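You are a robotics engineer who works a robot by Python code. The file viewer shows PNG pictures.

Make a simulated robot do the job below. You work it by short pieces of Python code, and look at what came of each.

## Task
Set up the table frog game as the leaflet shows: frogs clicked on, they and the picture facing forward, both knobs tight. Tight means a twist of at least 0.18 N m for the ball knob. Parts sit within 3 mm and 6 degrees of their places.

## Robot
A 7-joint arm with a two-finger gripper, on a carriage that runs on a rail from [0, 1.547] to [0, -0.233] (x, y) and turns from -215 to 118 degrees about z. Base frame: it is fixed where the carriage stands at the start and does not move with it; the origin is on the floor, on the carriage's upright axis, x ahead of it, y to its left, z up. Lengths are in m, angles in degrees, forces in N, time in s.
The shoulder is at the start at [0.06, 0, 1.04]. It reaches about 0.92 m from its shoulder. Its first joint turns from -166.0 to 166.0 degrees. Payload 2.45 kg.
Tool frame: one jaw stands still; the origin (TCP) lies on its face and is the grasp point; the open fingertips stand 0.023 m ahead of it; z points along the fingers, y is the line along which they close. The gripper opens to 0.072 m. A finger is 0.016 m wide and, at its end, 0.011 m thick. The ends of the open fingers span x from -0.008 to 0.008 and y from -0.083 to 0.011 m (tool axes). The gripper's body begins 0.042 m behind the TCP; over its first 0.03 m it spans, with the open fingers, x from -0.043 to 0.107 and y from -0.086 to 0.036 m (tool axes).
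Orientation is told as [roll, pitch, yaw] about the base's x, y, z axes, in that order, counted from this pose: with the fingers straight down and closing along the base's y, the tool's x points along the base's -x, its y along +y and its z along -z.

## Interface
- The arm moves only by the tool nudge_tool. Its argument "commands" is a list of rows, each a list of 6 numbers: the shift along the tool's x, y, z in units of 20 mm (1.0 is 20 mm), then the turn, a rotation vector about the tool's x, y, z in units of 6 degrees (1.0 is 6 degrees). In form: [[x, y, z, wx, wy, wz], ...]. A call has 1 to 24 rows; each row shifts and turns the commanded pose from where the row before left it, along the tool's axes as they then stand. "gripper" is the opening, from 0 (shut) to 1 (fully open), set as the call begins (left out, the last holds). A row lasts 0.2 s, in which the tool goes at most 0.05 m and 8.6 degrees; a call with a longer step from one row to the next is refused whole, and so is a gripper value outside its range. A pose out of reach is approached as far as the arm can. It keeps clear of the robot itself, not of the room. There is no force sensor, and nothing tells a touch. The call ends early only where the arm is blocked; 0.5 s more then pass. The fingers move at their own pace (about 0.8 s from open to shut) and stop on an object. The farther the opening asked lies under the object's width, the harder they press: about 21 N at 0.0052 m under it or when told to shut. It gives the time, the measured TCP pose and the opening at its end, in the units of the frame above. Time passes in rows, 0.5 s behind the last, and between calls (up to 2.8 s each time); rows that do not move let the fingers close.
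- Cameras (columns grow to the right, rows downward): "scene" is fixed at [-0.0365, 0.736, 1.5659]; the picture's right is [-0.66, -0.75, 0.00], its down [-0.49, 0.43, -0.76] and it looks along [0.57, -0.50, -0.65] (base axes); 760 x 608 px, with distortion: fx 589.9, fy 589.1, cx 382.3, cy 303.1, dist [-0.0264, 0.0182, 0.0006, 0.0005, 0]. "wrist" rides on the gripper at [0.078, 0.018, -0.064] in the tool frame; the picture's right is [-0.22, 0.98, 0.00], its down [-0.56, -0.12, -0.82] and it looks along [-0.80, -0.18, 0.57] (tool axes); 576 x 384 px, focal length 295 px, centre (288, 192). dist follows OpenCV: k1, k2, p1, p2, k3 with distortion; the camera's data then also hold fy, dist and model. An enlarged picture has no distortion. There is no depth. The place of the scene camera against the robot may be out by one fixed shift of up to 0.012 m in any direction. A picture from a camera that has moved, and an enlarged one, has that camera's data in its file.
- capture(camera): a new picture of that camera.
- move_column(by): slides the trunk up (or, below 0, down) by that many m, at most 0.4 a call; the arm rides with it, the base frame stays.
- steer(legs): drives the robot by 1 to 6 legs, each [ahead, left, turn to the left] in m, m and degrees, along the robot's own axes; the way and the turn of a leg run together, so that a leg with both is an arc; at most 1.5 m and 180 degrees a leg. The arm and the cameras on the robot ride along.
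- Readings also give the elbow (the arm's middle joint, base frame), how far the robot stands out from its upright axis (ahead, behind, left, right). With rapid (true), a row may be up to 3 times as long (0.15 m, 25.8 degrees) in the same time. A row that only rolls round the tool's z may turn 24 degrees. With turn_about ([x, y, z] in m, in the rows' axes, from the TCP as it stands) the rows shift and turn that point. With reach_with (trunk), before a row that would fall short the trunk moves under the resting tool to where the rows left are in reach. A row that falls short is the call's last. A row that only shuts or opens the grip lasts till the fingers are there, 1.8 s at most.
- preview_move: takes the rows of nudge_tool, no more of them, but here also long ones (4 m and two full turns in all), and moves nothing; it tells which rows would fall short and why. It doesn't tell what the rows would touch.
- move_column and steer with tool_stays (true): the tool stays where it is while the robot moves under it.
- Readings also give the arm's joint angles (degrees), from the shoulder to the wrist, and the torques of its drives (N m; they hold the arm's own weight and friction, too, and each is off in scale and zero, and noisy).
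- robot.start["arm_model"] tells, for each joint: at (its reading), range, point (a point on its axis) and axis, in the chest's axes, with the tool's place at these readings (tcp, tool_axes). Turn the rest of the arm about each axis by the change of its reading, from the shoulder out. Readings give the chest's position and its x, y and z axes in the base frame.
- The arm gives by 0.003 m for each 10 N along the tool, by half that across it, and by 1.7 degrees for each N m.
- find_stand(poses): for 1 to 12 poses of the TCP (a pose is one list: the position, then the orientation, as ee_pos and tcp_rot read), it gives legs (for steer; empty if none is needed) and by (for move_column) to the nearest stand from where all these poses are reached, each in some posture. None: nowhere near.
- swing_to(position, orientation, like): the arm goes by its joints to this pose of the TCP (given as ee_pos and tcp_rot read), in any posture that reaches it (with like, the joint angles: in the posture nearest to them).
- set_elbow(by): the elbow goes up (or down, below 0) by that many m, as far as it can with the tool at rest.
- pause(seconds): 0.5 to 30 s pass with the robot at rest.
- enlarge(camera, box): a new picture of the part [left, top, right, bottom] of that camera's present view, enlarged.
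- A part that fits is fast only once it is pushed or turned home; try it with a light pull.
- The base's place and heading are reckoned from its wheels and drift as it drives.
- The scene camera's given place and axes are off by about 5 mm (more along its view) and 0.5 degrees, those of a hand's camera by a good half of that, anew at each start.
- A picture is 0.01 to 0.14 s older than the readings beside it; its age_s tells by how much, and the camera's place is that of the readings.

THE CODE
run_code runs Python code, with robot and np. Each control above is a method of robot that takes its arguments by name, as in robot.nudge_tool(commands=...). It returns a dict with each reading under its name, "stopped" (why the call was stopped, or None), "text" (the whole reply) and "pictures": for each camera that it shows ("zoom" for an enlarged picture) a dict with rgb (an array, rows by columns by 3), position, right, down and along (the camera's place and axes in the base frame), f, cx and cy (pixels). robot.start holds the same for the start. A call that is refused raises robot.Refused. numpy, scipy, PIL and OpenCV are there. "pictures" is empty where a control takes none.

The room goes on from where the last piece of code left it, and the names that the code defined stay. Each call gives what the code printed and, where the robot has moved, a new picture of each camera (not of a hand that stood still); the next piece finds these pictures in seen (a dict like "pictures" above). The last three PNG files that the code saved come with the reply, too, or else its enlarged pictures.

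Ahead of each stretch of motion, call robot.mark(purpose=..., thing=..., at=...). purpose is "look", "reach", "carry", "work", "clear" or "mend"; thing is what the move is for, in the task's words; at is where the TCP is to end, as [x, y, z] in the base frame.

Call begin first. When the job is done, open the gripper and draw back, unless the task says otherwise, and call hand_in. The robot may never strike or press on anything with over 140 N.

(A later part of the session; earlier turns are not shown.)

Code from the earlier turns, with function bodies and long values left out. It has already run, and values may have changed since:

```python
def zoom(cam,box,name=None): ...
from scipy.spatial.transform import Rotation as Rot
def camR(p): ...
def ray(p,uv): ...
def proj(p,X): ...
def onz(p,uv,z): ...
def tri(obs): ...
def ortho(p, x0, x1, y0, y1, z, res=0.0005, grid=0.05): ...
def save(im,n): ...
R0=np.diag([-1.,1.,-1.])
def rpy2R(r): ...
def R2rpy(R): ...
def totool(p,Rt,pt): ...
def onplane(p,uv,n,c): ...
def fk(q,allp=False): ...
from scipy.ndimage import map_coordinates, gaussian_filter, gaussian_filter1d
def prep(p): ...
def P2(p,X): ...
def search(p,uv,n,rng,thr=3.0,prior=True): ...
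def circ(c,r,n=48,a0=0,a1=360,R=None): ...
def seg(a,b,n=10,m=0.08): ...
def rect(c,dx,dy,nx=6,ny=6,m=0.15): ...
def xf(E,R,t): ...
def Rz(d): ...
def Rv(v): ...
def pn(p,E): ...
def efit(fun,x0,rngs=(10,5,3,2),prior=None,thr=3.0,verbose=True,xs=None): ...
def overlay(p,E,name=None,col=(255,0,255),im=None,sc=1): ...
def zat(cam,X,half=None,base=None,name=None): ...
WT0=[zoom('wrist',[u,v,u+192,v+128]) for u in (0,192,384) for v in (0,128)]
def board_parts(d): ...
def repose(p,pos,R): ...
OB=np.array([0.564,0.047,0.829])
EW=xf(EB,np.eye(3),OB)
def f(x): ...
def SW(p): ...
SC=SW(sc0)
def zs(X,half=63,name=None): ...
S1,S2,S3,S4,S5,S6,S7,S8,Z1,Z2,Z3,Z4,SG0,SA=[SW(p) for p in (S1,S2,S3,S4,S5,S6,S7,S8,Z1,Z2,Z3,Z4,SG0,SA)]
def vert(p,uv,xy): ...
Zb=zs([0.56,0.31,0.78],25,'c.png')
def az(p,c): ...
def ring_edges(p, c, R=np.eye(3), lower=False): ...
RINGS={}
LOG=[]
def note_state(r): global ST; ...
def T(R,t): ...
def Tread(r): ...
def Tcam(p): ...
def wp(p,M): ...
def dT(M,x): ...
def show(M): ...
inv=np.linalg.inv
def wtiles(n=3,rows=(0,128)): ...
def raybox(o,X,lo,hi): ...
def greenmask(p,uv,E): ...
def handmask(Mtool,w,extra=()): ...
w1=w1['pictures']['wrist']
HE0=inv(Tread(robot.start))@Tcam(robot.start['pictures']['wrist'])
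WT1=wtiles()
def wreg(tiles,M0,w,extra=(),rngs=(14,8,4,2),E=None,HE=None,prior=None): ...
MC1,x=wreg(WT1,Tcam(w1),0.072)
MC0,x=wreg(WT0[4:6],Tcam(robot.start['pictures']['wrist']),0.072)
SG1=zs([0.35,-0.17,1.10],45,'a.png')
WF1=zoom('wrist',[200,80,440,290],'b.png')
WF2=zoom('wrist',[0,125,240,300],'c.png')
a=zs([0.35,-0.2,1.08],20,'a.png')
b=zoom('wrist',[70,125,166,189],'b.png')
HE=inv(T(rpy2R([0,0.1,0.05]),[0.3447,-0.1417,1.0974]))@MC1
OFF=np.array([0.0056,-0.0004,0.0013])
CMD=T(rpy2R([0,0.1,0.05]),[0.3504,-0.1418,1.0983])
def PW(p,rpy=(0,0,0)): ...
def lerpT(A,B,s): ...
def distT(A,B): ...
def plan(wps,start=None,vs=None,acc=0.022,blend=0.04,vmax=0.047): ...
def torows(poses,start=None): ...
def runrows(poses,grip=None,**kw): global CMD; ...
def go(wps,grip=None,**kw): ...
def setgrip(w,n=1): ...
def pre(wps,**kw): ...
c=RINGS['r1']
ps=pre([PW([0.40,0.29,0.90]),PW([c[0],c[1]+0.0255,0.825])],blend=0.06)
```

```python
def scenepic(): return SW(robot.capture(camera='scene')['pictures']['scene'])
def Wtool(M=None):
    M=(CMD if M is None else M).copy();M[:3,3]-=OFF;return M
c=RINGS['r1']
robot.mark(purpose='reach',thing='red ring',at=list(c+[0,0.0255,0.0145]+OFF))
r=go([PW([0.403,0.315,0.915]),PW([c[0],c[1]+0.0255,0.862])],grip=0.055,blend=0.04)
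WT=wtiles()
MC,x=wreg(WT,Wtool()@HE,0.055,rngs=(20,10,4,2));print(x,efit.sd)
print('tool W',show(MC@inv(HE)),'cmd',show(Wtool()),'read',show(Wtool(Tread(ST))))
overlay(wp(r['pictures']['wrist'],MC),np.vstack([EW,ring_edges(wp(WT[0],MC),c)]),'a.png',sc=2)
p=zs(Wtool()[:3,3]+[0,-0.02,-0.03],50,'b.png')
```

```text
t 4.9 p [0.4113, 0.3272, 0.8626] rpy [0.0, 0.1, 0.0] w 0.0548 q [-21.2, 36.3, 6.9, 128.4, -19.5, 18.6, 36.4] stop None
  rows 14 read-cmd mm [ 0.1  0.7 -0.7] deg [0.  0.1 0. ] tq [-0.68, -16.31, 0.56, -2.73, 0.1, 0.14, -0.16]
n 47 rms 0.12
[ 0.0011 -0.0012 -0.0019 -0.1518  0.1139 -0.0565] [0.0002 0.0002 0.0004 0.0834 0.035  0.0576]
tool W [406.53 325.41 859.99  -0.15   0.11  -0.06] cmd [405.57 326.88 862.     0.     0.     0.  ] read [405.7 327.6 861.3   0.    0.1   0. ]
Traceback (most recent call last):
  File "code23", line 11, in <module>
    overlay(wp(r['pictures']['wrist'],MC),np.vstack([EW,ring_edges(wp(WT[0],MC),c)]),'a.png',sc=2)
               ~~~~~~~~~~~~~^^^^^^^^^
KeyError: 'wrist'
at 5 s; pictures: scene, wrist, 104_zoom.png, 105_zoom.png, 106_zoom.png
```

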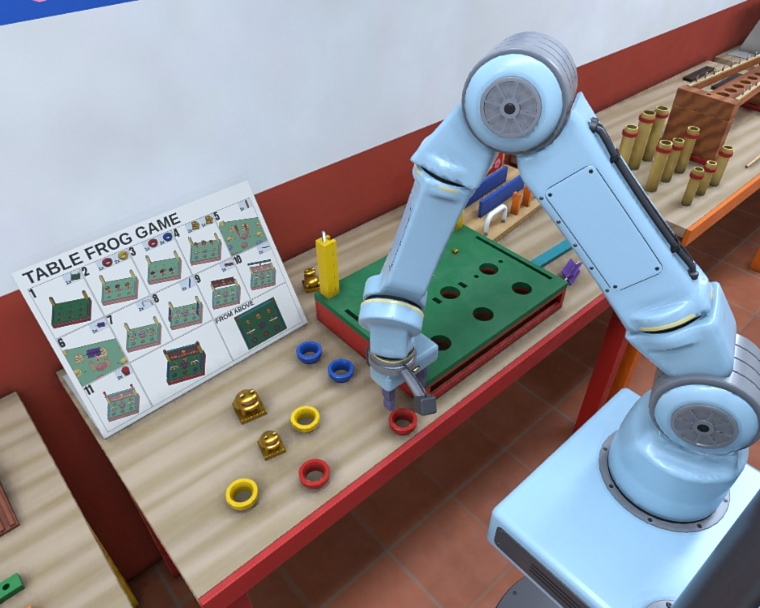

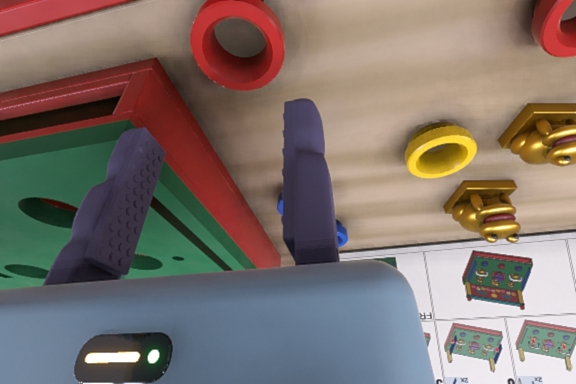

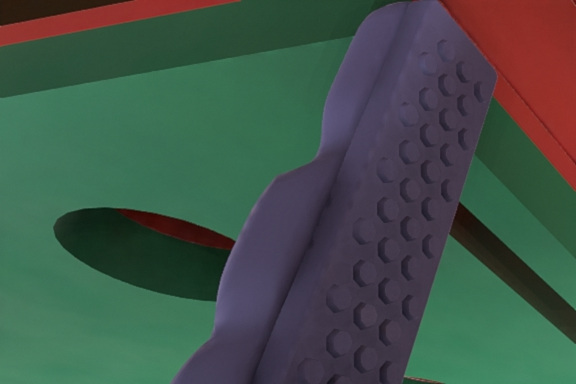

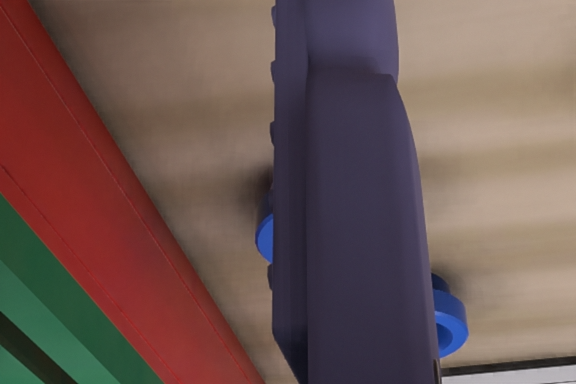

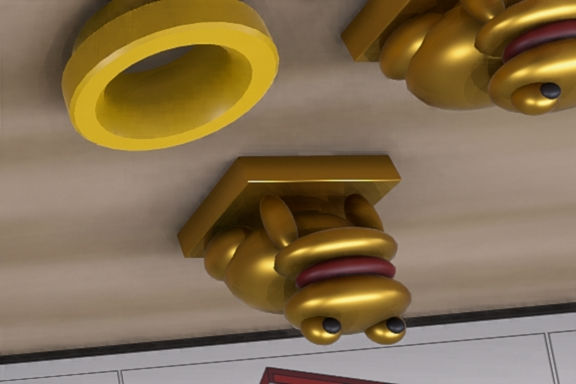

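```python
def wcap(): return robot.capture(camera='wrist')['pictures']['wrist']
def wreg2(tiles,M0,w,rings=(),extra=(),rngs=(14,8,4,2),E=None,more=None,pw=(0,0)):
    E=EW if E is None else E
    def f(x):
        M=dT(M0,x);hm=handmask(M@inv(HE),w,extra);o=[]
        for p in tiles:
            q=wp(p,M)
            if len(E): o.append((q,E,lambda p,uv,E:greenmask(p,uv,E)&hm(p,uv,E)))
            q0=wp(p,M0)
            L=[ring_edges(q0,c) for c in rings]+([more] if more is not None else [])
            if L: o.append((q,np.vstack(L),hm))
        return o
    x=efit(f,np.zeros(6),rngs=rngs,prior=lambda x:np.r_[x[:3]*pw[0],x[3:]*pw[1]]);return dT(M0,x),x
MC,x=wreg2(WT,Wtool()@HE,0.055,[RINGS['r1'],RINGS['y1'],RINGS['r2']],rngs=(20,10,4,2));print(x,efit.sd)
print('tool W',show(MC@inv(HE)),'cmd',show(Wtool()),'read',show(Wtool(Tread(ST))))
CAL=[(Tread(robot.start),None,MC0,0),(Tread(LOG[0]),None,MC1,1),(Tread(ST),CMD.copy(),MC,1)]
wf=wcap();WTa=[wp(p,MC) for p in WT]
overlay(wp(wf,MC),np.vstack([EW]+[ring_edges(wp(WT[0],MC),RINGS[k]) for k in('r1','y1','r2')]),'a.png',sc=2)
def finger_pts(M,w):
    E=np.vstack([seg([sx*.008,y,.023],[sx*.008,y,-.03],12,0) for sx in(-1,1) for y in(0,-w)]+[seg([-.008,y,.023],[.008,y,.023],5,0) for y in(0,-w,.011)])
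    return xf(E,M[:3,:3],M[:3,3])
p=zs(Wtool()[:3,3]+[0,-0.02,-0.03],50);overlay(p,finger_pts(MC@inv(HE),0.0548),'b.png')
WFrog=wp(zoom('wrist',[430,90,576,250],'c.png'),MC)
```

```text
n 188 rms 0.40
[-0.0005 -0.0011  0.001   0.4163  0.1765  0.1738] [0.     0.     0.0001 0.0092 0.0181 0.0089]
tool W [404.97 326.52 862.62   0.42   0.18   0.17] cmd [405.57 326.88 862.     0.     0.     0.  ] read [405.7 327.6 861.3   0.    0.1   0. ]
at 5 s; pictures: a.png, b.png, c.png
```

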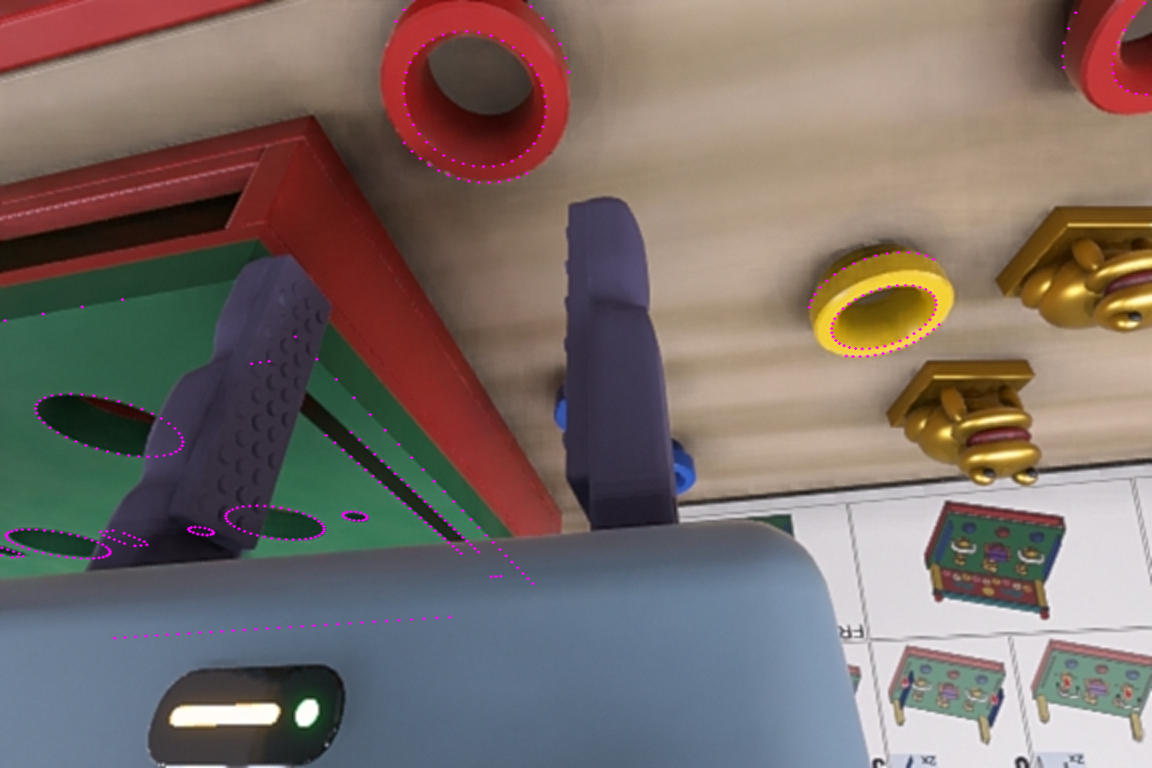

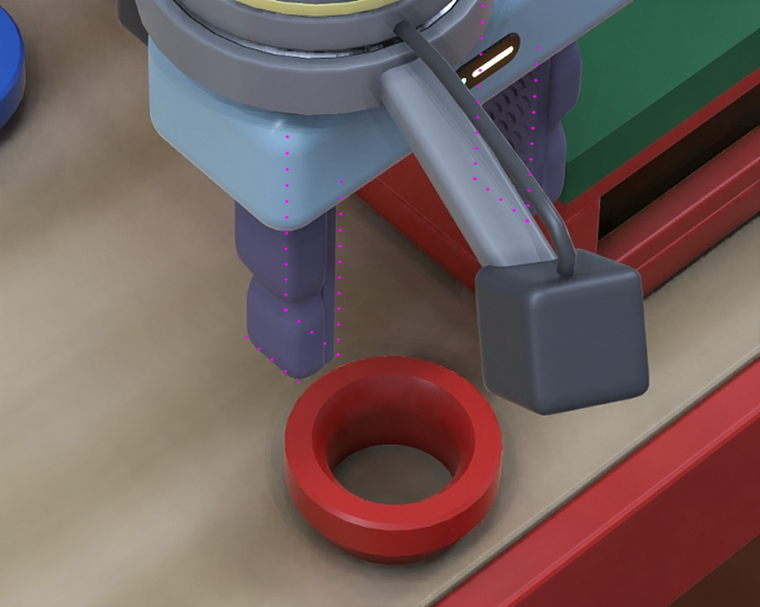

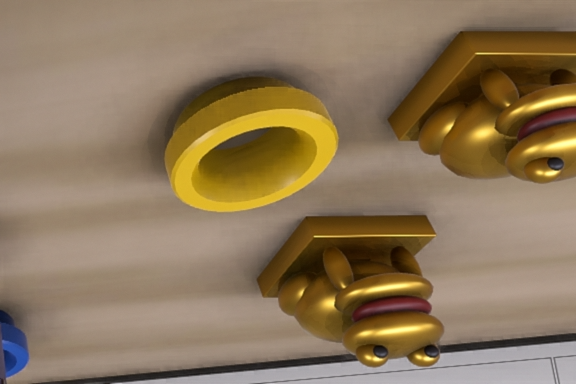

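```python
c=RINGS['r1']
go([PW([c[0]+0.0005,c[1]+0.026,0.797])],vs=[0.025])
setgrip(0.042)
HOLE={k:np.array([OB[0]+x,OB[1]+y,OB[2]]) for k,(x,y) in dict(mC=(-.02,0),mL=(-.02,.115),mR=(-.02,-.115),fC=(-.105,0),fL=(-.105,.115),fR=(-.105,-.115)).items()}
h=HOLE['mC']
robot.mark(purpose='carry',thing='red ring',at=list(h+[0,0.024,0.0245]+OFF))
go([PW([c[0],c[1]+0.026,0.905]),PW([h[0],h[1]+0.024,0.905]),PW([h[0],h[1]+0.024,0.870])],blend=[0.03,0.03])
WT=wtiles()
MC,x=wreg2(WT,Wtool()@HE,0.048,extra=[([-.026,-.05,.012],[.026,.002,.038])],rngs=(20,10,4,2));print(x,efit.sd)
print('tool W',show(MC@inv(HE)),'cmd',show(Wtool()),'read',show(Wtool(Tread(ST))))
CAL.append((Tread(ST),CMD.copy(),MC,1))
Wr=zoom('wrist',[130,40,350,190],'a.png')
Sr=zs(h+[0,0,0.02],35,'b.png')
```

```text
t 6.0 p [0.4122, 0.3286, 0.7983] rpy [0.0, 0.1, 0.1] w 0.0548 q [-24.6, 45.5, 2.9, 127.3, -18.0, 8.7, 40.1] stop None
  rows 4 read-cmd mm [0.5 1.6 0. ] deg [-0.   0.1  0.1] tq [-1.14, -17.69, -0.06, -2.02, 0.17, 0.27, -0.07]
t 6.7 p [0.4123, 0.3286, 0.7983] rpy [0.0, 0.1, 0.1] w 0.0421 q [-24.6, 45.5, 2.9, 127.3, -17.9, 8.7, 40.1] stop None
  rows 1 read-cmd mm [0.6 1.6 0. ] deg [-0.   0.1  0.1] tq [-0.7, -17.11, 0.24, -2.08, 0.11, 0.21, -0.11]
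t 9.4 p [0.5523, 0.0711, 0.8705] rpy [0.0, 0.2, 0.0] w 0.0421 q [18.6, 43.0, 13.2, 107.5, -26.6, 36.5, -3.3] stop None
  rows 12 read-cmd mm [ 2.7  0.5 -0.8] deg [0.  0.2 0. ] tq [-1.12, -19.01, 1.09, -4.48, 0.06, -0.02, -0.06]
n 98 rms 0.23
[ 0.0019 -0.0004  0.0009  0.0735  0.1591  0.05  ] [0.0001 0.     0.     0.01   0.0231 0.0094]
tool W [545.73  70.78 870.67   0.07   0.16   0.05] cmd [544.  71. 870.   0.   0.   0.] read [546.7  71.5 869.2   0.    0.2   0. ]
at 9 s; pictures: scene, wrist, a.png, b.png
```

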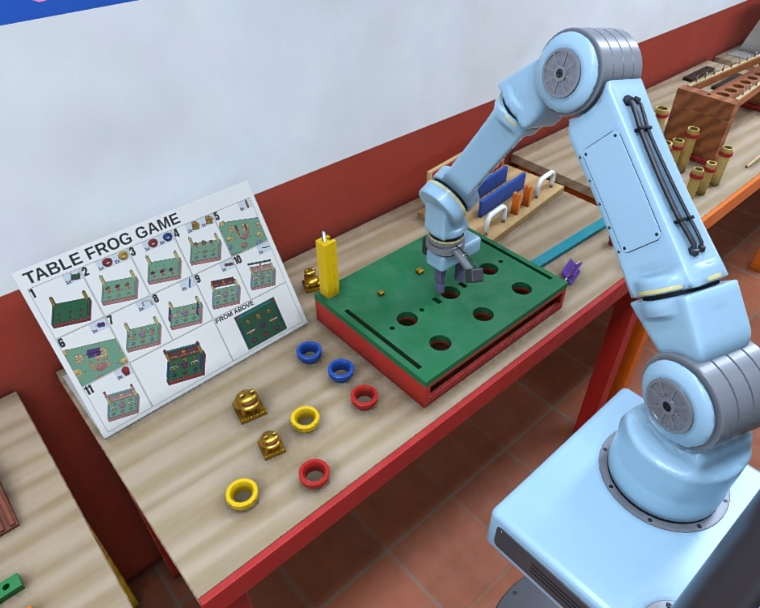

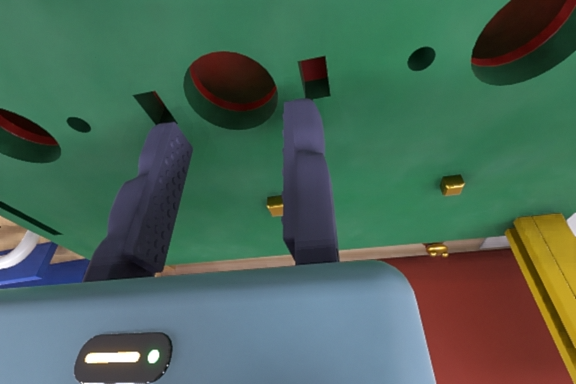

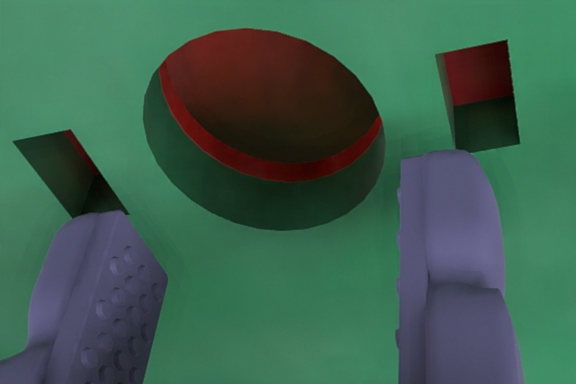

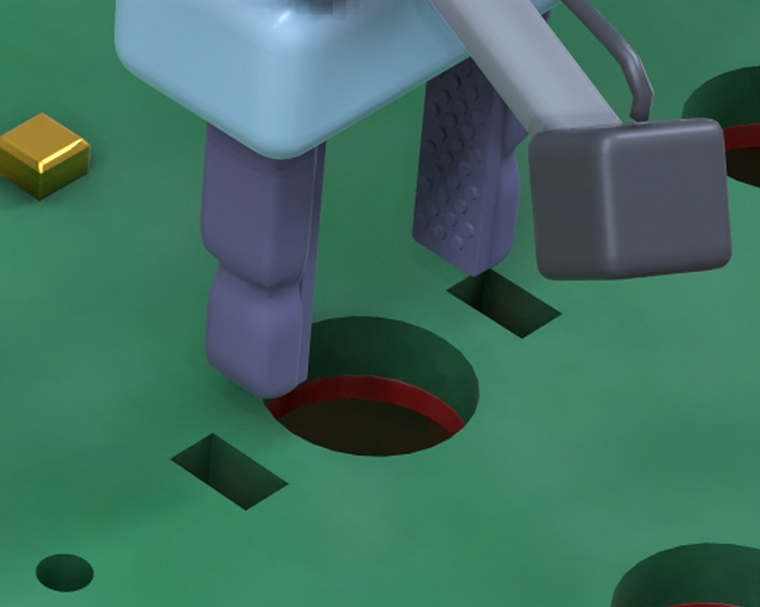

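```python
s=scenepic()
c=onz(s,(364,395),0.783);p=zs(c,45)
x=efit(lambda x:[(p,ring_edges(p,np.r_[x,0.783]))],c[:2],rngs=(14,6,3));print(x,RINGS['r1']);RINGS['r1']=np.r_[x,0.783]
overlay(p,ring_edges(p,RINGS['r1']),'a.png')
for n in ('b1','y1','r2'):
    p=zs(RINGS[n],45);x=efit(lambda x:[(p,ring_edges(p,np.r_[x,0.783]))],RINGS[n][:2],rngs=(12,6,3));print(n,x-RINGS[n][:2])
overlay(Sr,finger_pts(MC@inv(HE),0.0421),'b.png')
overlay(wp(Wr,MC),finger_pts(MC@inv(HE),0.0421),'c.png')
```

```text
n 70 rms 0.34
[0.4879 0.3154] [0.4056 0.3014 0.783 ]
n 70 rms 0.26
b1 [ 0. -0.]
n 70 rms 0.28
y1 [0. 0.]
n 70 rms 0.38
r2 [-0.0001  0.    ]
at 9 s; pictures: a.png, b.png, c.png
```

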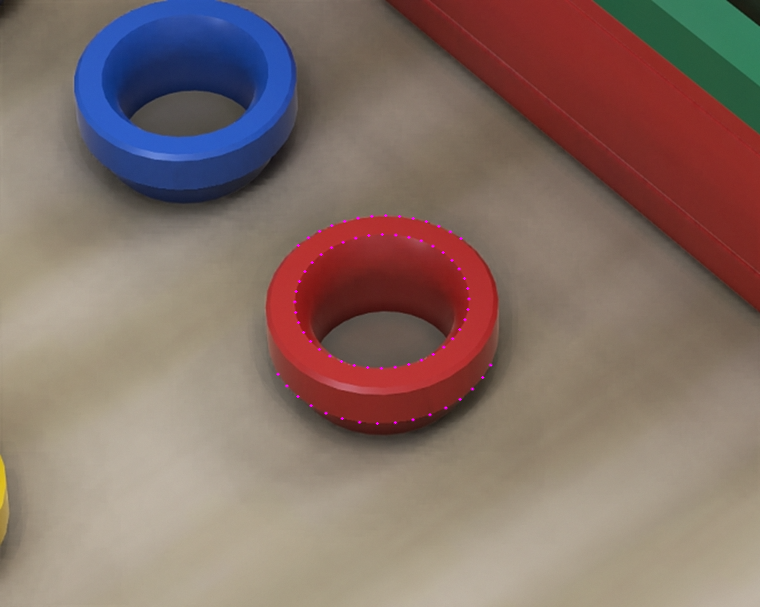

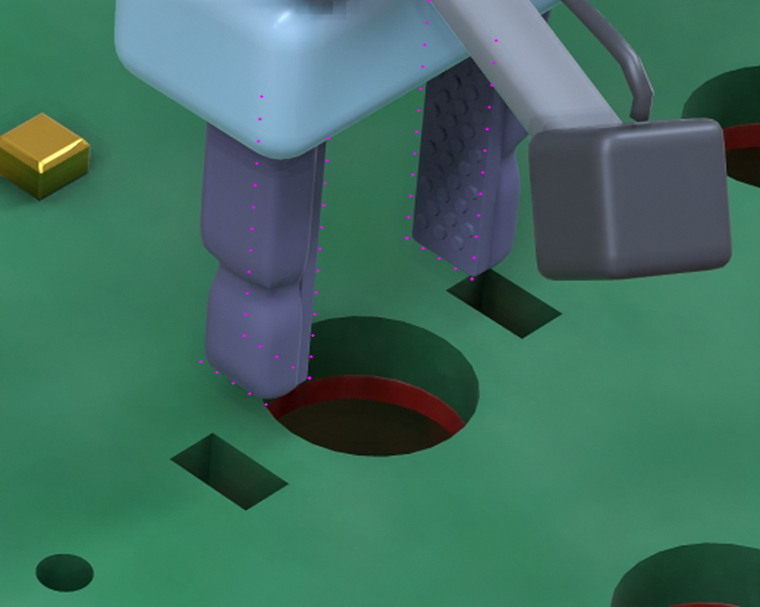

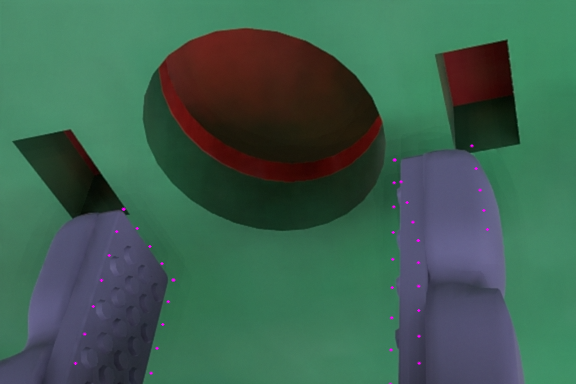

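```python
c=RINGS['r1']
robot.mark(purpose='mend',thing='red ring',at=list(c+[0,0.0245,0.013]+OFF))
cur=Wtool()[:3,3]
go([PW([cur[0]-0.005,cur[1]+0.03,0.89]),PW([c[0],c[1]+0.028,0.89]),PW([c[0],c[1]+0.028,0.83]),PW([c[0],c[1]+0.028,0.796])],grip=0.058,blend=[0.02,0.03,0.005],vs=[None,None,None,0.015])
Wr=zoom('wrist',[130,40,350,190],'a.png')
Sr=zs(c+[0,0,0.0],35,'b.png')
def ringfit_tool(p,c0,rngs=(20,10,4,2),w=0.058,tilt=False):
    q=wp(p,HE);hm=handmask(np.eye(4),w)
    def f(x):
        R=Rv([x[3],x[4],0])@R0
        return [(q,ring_edges(q,x[:3],R),hm)]
    x=efit(f,np.r_[c0,0,0],rngs=rngs,prior=lambda x:x[3:]*(0.3 if tilt else 30));return x,f(x)[0]
x,o=ringfit_tool(Wr,[0,-0.028,0.0135]);print(x,efit.sd);overlay(o[0],o[1],'a.png')
```

```text
t 12.2 p [0.4936, 0.3444, 0.7981] rpy [0.1, 0.2, 0.0] w 0.0579 q [-19.2, 49.8, 6.6, 111.4, -20.6, 22.8, 31.8] stop None
  rows 12 read-cmd mm [0.1 1.4 0.8] deg [ 0.1  0.2 -0. ] tq [-0.66, -19.13, 0.5, -3.87, 0.06, 0.26, -0.1]
n 61 rms 0.25
[-0.0014 -0.0296  0.017   0.0012 -0.0036] [0.     0.     0.     0.0099 0.0099]
at 12 s; pictures: scene, wrist, b.png, a.png
```

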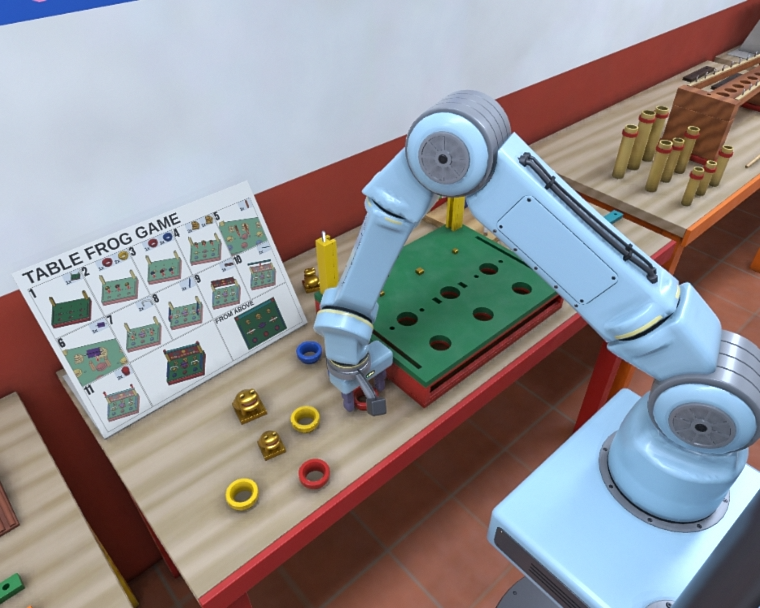

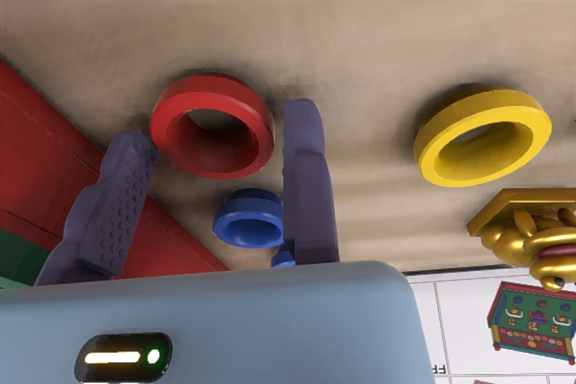

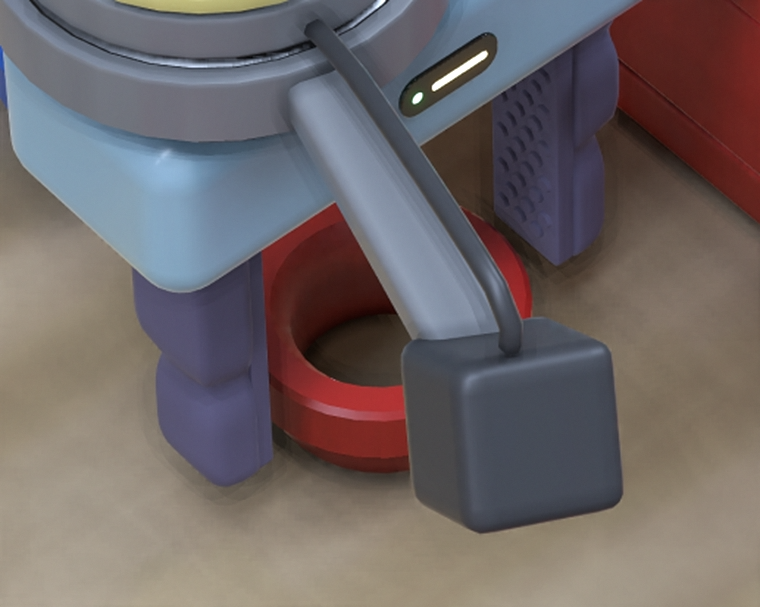

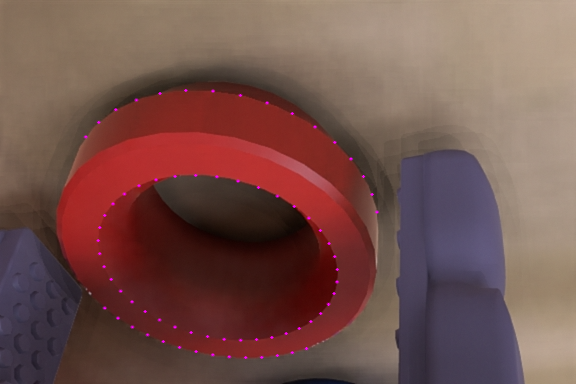

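```python
WT=wtiles()
Sy=zs(RINGS['y1'],45);Sr0=p=Sr
Zy=Z1
def ringE(p,c,ri,ro,hf,R=np.eye(3)):
    d=R.T@(np.array(p['position'])-c);a=np.degrees(np.arctan2(d[1],d[0]))
    return xf(np.vstack([circ([0,0,0],ri,40),circ([0,0,-hf],ro,16,a-65,a+65)]),R,np.array(c))
side=np.vstack([seg([0.42,0.247,0.762],[0.70,0.247,0.762],50),seg([0.42,0.247,0.815],[0.70,0.247,0.815],50)])
M0=Wtool()@HE
Sb=Zb
def f(x):
    M=dT(M0,x);hm=handmask(M@inv(HE),0.058);zt,ri,ro,hf=x[6:10]
    cs=[np.r_[x[10:12],zt],np.r_[x[12:14],zt],np.r_[x[14:16],zt]];o=[]
    for p in WT:
        q=wp(p,M);o.append((q,np.vstack([side]+[ringE(wp(p,M0),c,ri,ro,hf) for c in cs]),hm))
    o.append((Sy,ringE(Sy,cs[1],ri,ro,hf)));o.append((Sb,ringE(Sb,cs[2],ri,ro,hf)));o.append((Sr,ringE(Sr,cs[0],ri,ro,hf)))
    return o
x=efit(f,np.r_[0,0.001,0.003,0,0,0,0.783,0.01785,0.0239,0.010,RINGS['r1'][:2],RINGS['y1'][:2],RINGS['b1'][:2]],rngs=(14,8,4,2))
print(x);print(efit.sd)
MC=dT(M0,x);print('tool W',show(MC@inv(HE)),'cmd',show(Wtool()),'read',show(Wtool(Tread(ST))))
overlay(wp(wcap(),MC),f(x)[0][1],'a.png',sc=2)
overlay(Sr,np.vstack([finger_pts(MC@inv(HE),0.058),f(x)[-1][1]]),'b.png')
```

```text
n 288 rms 0.28
[0.0001 0.0003 0.0025 0.1145 0.2541 0.0902 0.7808 0.0179 0.0239 0.0101 0.4894 0.3142 0.5184 0.4189 0.5659 0.3051]
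[0.0001 0.     0.0001 0.0146 0.0176 0.0157 0.0001 0.     0.     0.     0.0001 0.0001 0.0001 0.     0.0001 0.0001]
tool W [487.78 343.94 798.15   0.11   0.25   0.09] cmd [487.94 343.39 796.     0.     0.     0.  ] read [488.  344.8 796.8   0.1   0.2   0. ]
at 12 s; pictures: a.png, b.png
```

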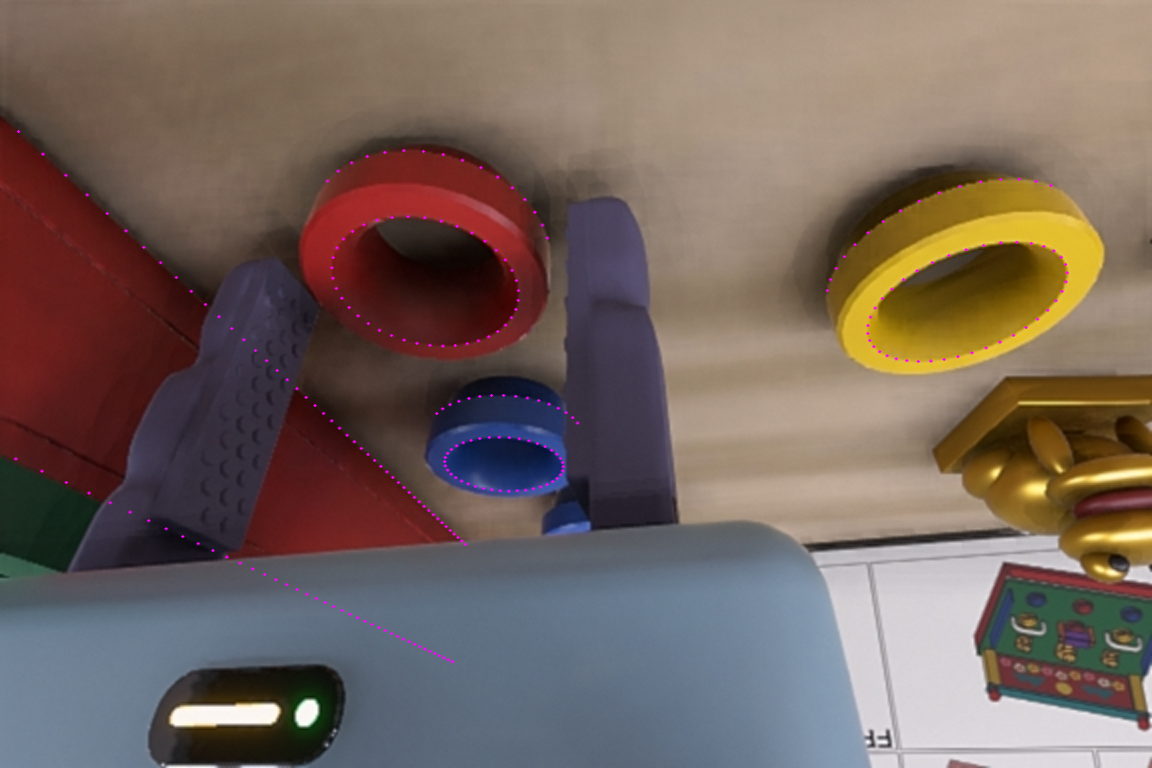

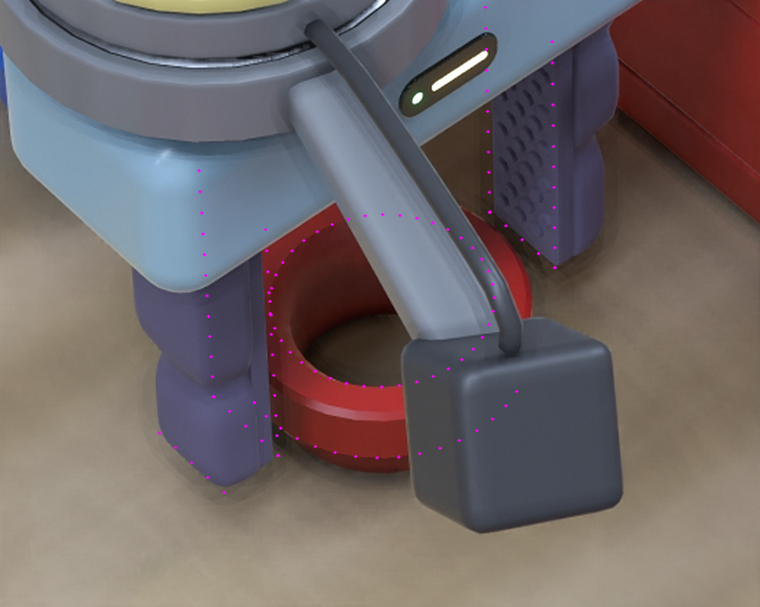

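```python
CAL.append((Tread(ST),CMD.copy(),MC,1))
OFF=np.array([0.0053,-0.0004,0.0])
ZR=0.7808
for k in RINGS:
    uv=proj(SC,RINGS[k]);RINGS[k]=onz(SC,uv,ZR)
def tshift(d,w=(0,0,0)): return CMD@T(Rv(w),d)
robot.mark(purpose='reach',thing='red ring',at=list(tshift([-0.0014,-0.005,0.0038])[:3,3]))
go([tshift([-0.0014,-0.005,0.0038])],vs=[0.005])
Wr=zoom('wrist',[130,40,350,190])
x,o=ringfit_tool(Wr,[0,-0.0246,0.0132]);print(x)
if abs(x[0])<0.002 and x[2]<0.0145:
    setgrip(0.041)
    Wr=zoom('wrist',[130,40,350,190])
    x,o=ringfit_tool(Wr,x[:3],w=0.046,tilt=True);print(x)
overlay(o[0],o[1],'a.png')
```

```text
t 13.0 p [0.4954, 0.3389, 0.7939] rpy [0.0, 0.2, 0.0] w 0.0579 q [-18.7, 50.2, 6.5, 111.4, -20.7, 22.2, 31.5] stop None
  rows 2 read-cmd mm [0.5 0.9 0.4] deg [0.  0.2 0. ] tq [-0.5, -19.78, 0.98, -3.59, 0.08, 0.31, -0.13]
n 58 rms 0.25
[ 0.     -0.0248  0.0131  0.0003 -0.0042]
t 14.1 p [0.4954, 0.3389, 0.794] rpy [0.0, 0.2, 0.0] w 0.0461 q [-18.7, 50.2, 6.5, 111.4, -20.7, 22.3, 31.5] stop None
  rows 1 read-cmd mm [0.5 0.9 0.5] deg [0.  0.2 0. ] tq [-0.85, -19.43, 0.83, -3.44, 0.1, 0.18, -0.11]
n 53 rms 0.23
[ 0.0001 -0.0229  0.0133  0.0921 -0.1529]
at 14 s; pictures: scene, wrist, a.png
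```

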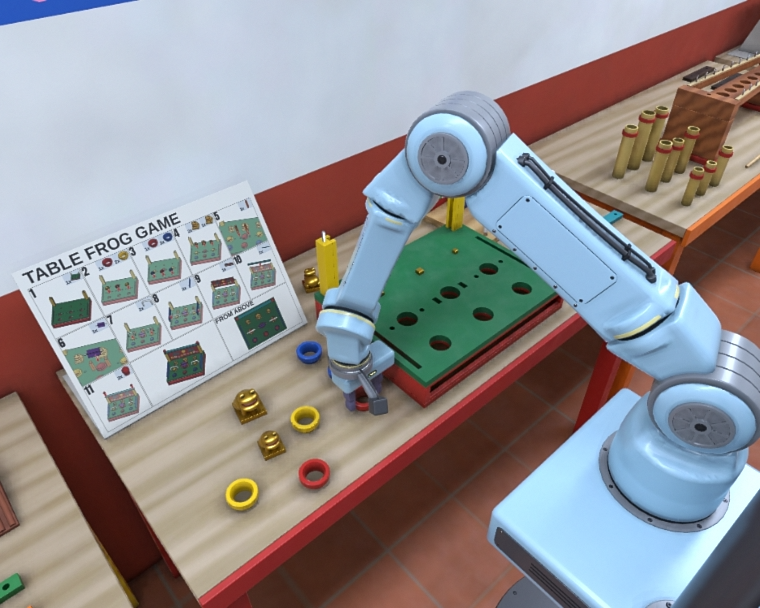

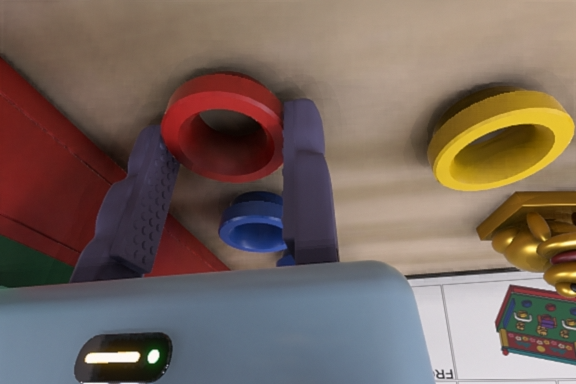

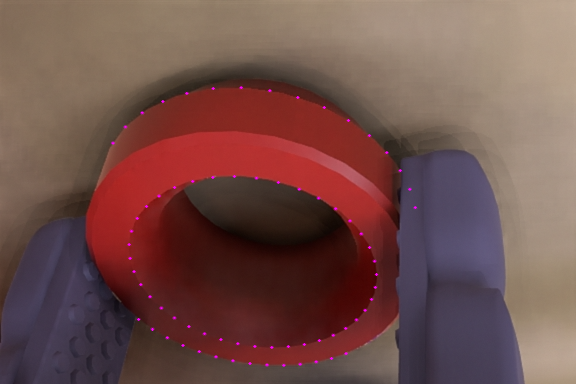

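```python
RINGBOX=[([-.026,-.049,.011],[.026,.003,.036])]
def where(extra=(),w=None,rngs=(20,10,4,2),E=None,rings=(),more=None,pw=(0,0)):
    global WT,MC,MT
    WT=wtiles();w=ST['grip_width'] if w is None else w
    M0=Wtool(Tread(ST))@HE
    MC,x=wreg2(WT,M0,w,rings=rings,extra=extra,rngs=rngs,E=E,more=more,pw=pw);MT=MC@inv(HE)
    print('tool W',show(MT),'cmd',show(Wtool()),'read',show(Wtool(Tread(ST))),'sd',(efit.sd*[1e3,1e3,1e3,1,1,1]).round(2))
    CAL.append((Tread(ST),CMD.copy(),MC,BASEN));return MT
BASEN=1
def ring_hover(name,hk,rt,bias=(0,0,0)):
    h=HOLE[hk];cur=Wtool()[:3,3];tg=h+[rt[0],-rt[1],rt[2]+0.020+0.005]+np.array(bias)
    robot.mark(purpose='carry',thing=name,at=list(tg-[0,0,0.015]+OFF))
    zc=0.905
    go([PW([cur[0],cur[1],zc]),PW([tg[0],tg[1],zc]),PW(tg)],blend=[0.03,0.03])
    return ring_meas(hk,rt)
def ring_meas(hk,rt):
    h=HOLE[hk]
    where(RINGBOX)
    Wr=zoom('wrist',[130,30,350,180]);x,o=ringfit_tool(Wr,rt,w=0.046,tilt=True)
    R=MT[:3,:3]@Rv([x[3],x[4],0])@R0;top=MT[:3,:3]@x[:3]+MT[:3,3];bot=top-R[:,2]*0.02
    print('ring in tool',x,'bottom - hole mm',((bot-h)*1000).round(2),'axis',R[:,2])
    im=overlay(o[0],o[1]);overlay(wp(Wr,MC),EW,'a.png',col=(255,255,0),im=im)
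    return x,bot
xr,bot=ring_hover('red ring','mC',x[:3],bias=(-0.001,0,0))
Sr=zs(HOLE['mC']+[0,0,0.015],30,'b.png')
```

```text
t 17.4 p [0.5503, 0.0701, 0.868] rpy [-0.1, -0.2, 0.1] w 0.046 q [18.1, 43.3, 12.3, 107.8, -26.1, 35.3, -3.4] stop None
  rows 11 read-cmd mm [1.9 0.6 0.7] deg [-0.1 -0.2  0.1] tq [-0.48, -18.86, 1.66, -4.96, 0.05, 0.11, -0.15]
n 98 rms 0.24
tool W [544.96  69.05 866.83  -0.13  -0.1    0.06] cmd [543.08  69.91 867.26   0.     0.     0.  ] read [545.   70.5 868.   -0.1  -0.2   0.1] sd [0.05 0.04 0.03 0.01 0.02 0.01]
n 46 rms 0.23
ring in tool [ 0.0002 -0.0228  0.0132 -0.0036 -0.1537] bottom - hole mm [ 0.94 -0.86  4.73] axis [-0.0044  0.0022  1.    ]
at 17 s; pictures: scene, wrist, a.png, b.png
```

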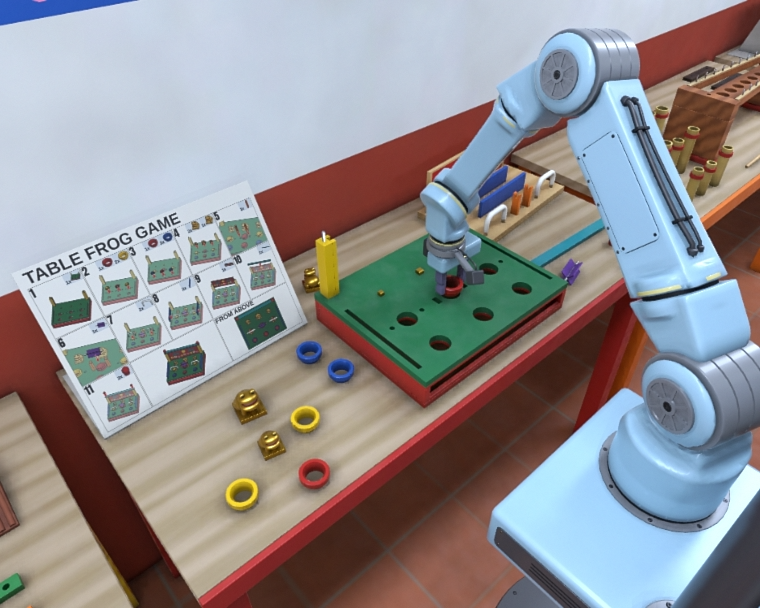

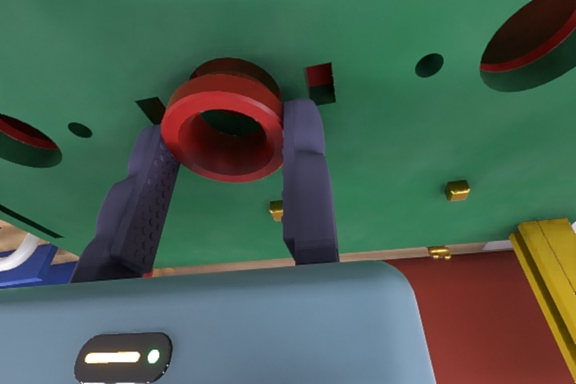

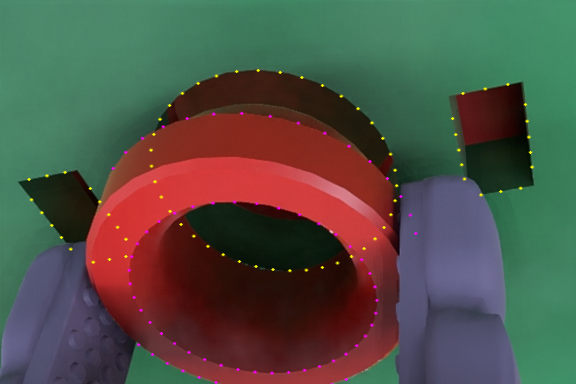

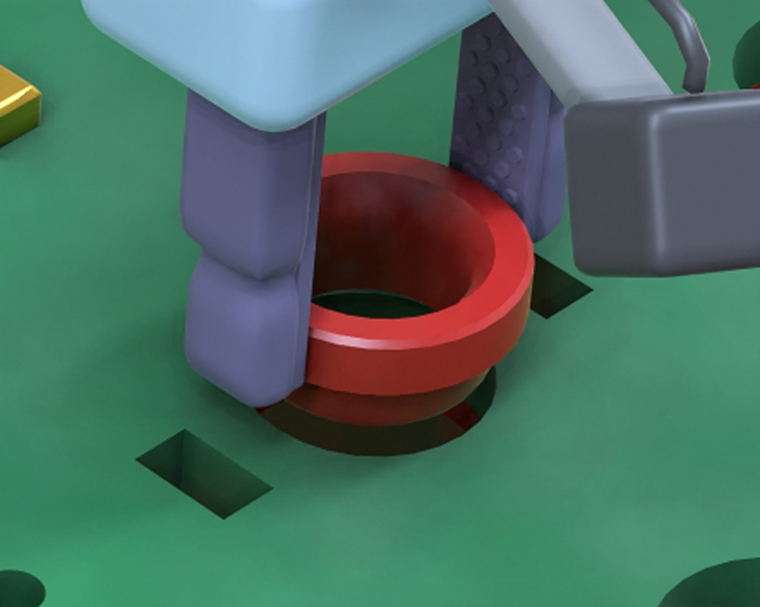

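```python
def wshift(d,w=(0,0,0),about=None,M=None):
    M=CMD if M is None else M;R=Rv(w);a=M[:3,3] if about is None else np.array(about)
    return T(R@M[:3,:3],a+R@(M[:3,3]-a)+np.array(d))
top=bot+[0,0,0.02];hm=handmask(MT,0.046)
x=efit(lambda x:[(Sr,ring_edges(Sr,top+[x[0],x[1],0]),hm)],[0,0],rngs=(6,3,2));print('scene says ring offset',x*1000)
def ring_insert(name,hk,bot,press=0.0008):
    e=HOLE[hk]-bot
    robot.mark(purpose='work',thing=name,at=list(wshift([e[0],e[1],e[2]-0.010])[:3,3]))
    go([wshift([e[0],e[1],e[2]+0.0025]),wshift([e[0],e[1],e[2]-0.010-press])],vs=[0.003,0.005],blend=0.001)
    return ring_meas(hk,xr[:3])
if np.abs(x).max()<0.0007:
    xr,bot=ring_insert('red ring','mC',bot)
    Sr=zs(HOLE['mC']+[0,0,0.015],30,'b.png')
```

```text
n 40 rms 0.39
scene says ring offset [-0.1427  0.1084]
t 18.5 p [0.5505, 0.0712, 0.8535] rpy [0.0, -0.2, 0.1] w 0.046 q [17.6, 44.8, 11.6, 108.1, -25.9, 33.1, -2.3] stop None
  rows 4 read-cmd mm [3.1 0.8 1.8] deg [ 0.  -0.2  0.1] tq [0.05, -17.39, 0.62, -2.98, 0.04, 0.18, -0.12]
n 84 rms 0.24
tool W [543.73  70.09 852.49  -0.12  -0.13   0.06] cmd [542.14  70.76 851.73   0.     0.     0.  ] read [545.2  71.6 853.5  -0.   -0.2   0.1] sd [0.05 0.04 0.04 0.01 0.03 0.01]
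n 47 rms 0.26
ring in tool [-0.0001 -0.023   0.0134  0.0375 -0.2533] bottom - hole mm [ 0.01  0.01 -9.86] axis [-0.0067  0.0028  1.    ]
at 19 s; pictures: scene, wrist, a.png, b.png
```

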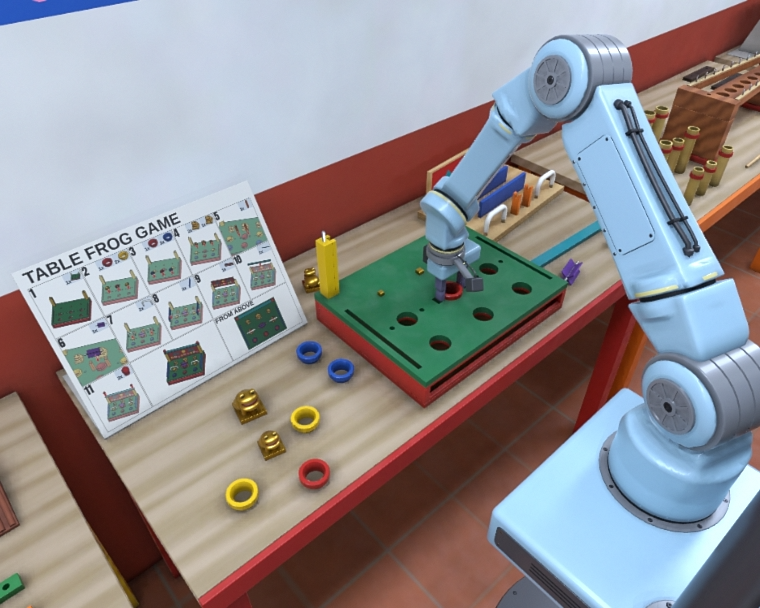

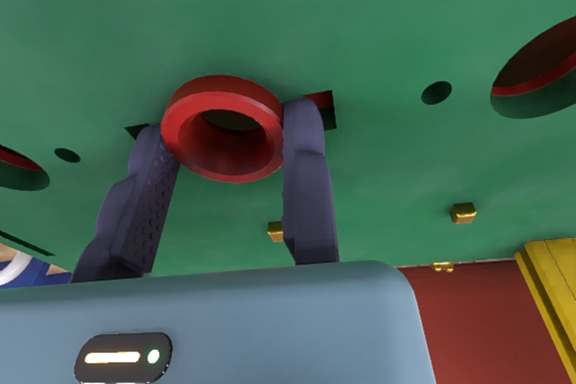

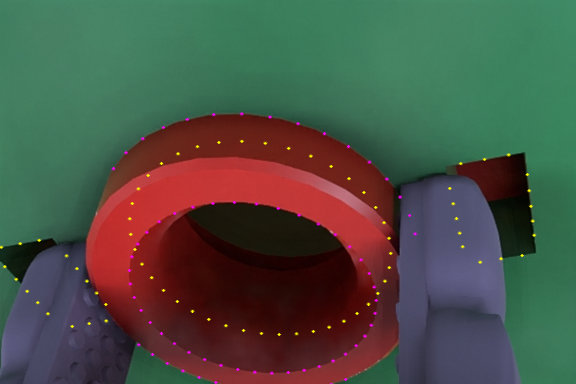

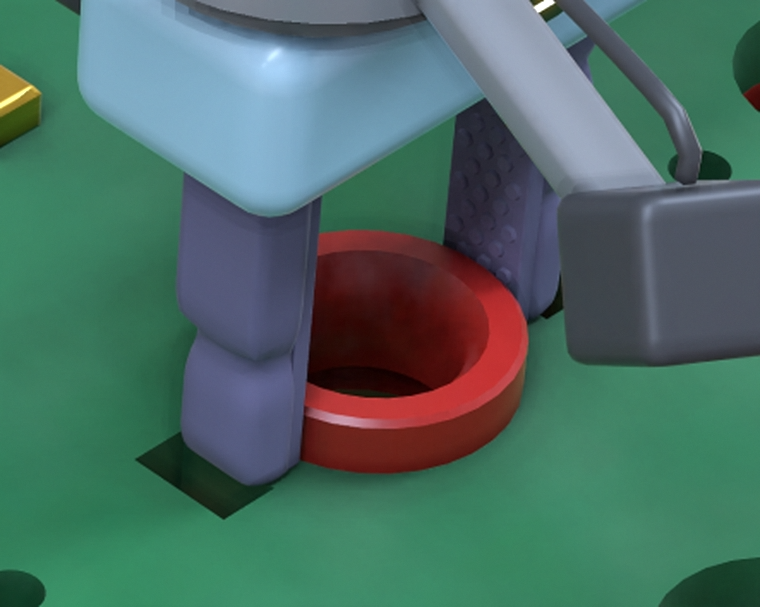

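```python
def release(name,w):
    robot.mark(purpose='clear',thing=name,at=list(CMD[:3,3]));setgrip(w)
def ring_approach(name,k,zc=0.895):
    c=RINGS[k];cur=Wtool()[:3,3]
    robot.mark(purpose='reach',thing=name,at=list(c+[0,0.025,0.0133]+OFF))
    go([PW(cur+[0,0.002,0.003]),PW([cur[0],cur[1]+0.003,zc]),PW([c[0],c[1]+0.0255,zc]),PW([c[0],c[1]+0.0255,0.809])],blend=[0.002,0.03,0.04])
    Wr=zoom('wrist',[120,10,345,160]);x,o=ringfit_tool(Wr,[0,-0.0255,0.028],rngs=(24,12,5,2));print('ring in tool',x);overlay(o[0],o[1],'a.png')
    return x,len(efit.obs[0][2].nonzero()[0])
def ring_grip(x):
    d=np.array([x[0],x[1]+0.0250,x[2]-0.0130])
    go([tshift([d[0],d[1],0.003]),tshift(d)],vs=[0.004,0.008],blend=0.002)
    setgrip(0.041)
    Wr=zoom('wrist',[130,30,350,180]);x,o=ringfit_tool(Wr,[0,-0.023,0.0132],w=0.046,tilt=True);print('held',x);overlay(o[0],o[1],'a.png')
    assert 0.045<ST['grip_width']<0.0475 and abs(x[0])<0.002 and max(abs(x[3:]))<2.5
    return x
release('red ring',0.058)
x,n=ring_approach('yellow ring','y1')
Sr=zs(HOLE['mC']+[0,0,0.015],30,'b.png')
```

```text
t 19.1 p [0.5504, 0.0712, 0.8535] rpy [0.0, -0.3, 0.0] w 0.0579 q [17.7, 44.8, 11.7, 108.1, -25.9, 33.0, -2.3] stop None
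  rows 1 read-cmd mm [3.  0.8 1.8] deg [ 0.  -0.3  0. ] tq [0.34, -17.1, 0.34, -2.99, -0.06, 0.26, -0.14]
t 22.1 p [0.5242, 0.4436, 0.8091] rpy [-0.1, -0.2, -0.1] w 0.0579 q [-26.4, 54.2, 8.9, 95.5, -23.8, 36.4, 34.7] stop None
  rows 13 read-cmd mm [ 0.5 -0.4  0.1] deg [-0.1 -0.2 -0.1] tq [-0.67, -21.85, 1.07, -4.51, 0.1, 0.08, -0.11]
n 58 rms 0.29
ring in tool [-0.0003 -0.0234  0.0273 -0.0029  0.0009]
at 22 s; pictures: scene, wrist, a.png, b.png
```

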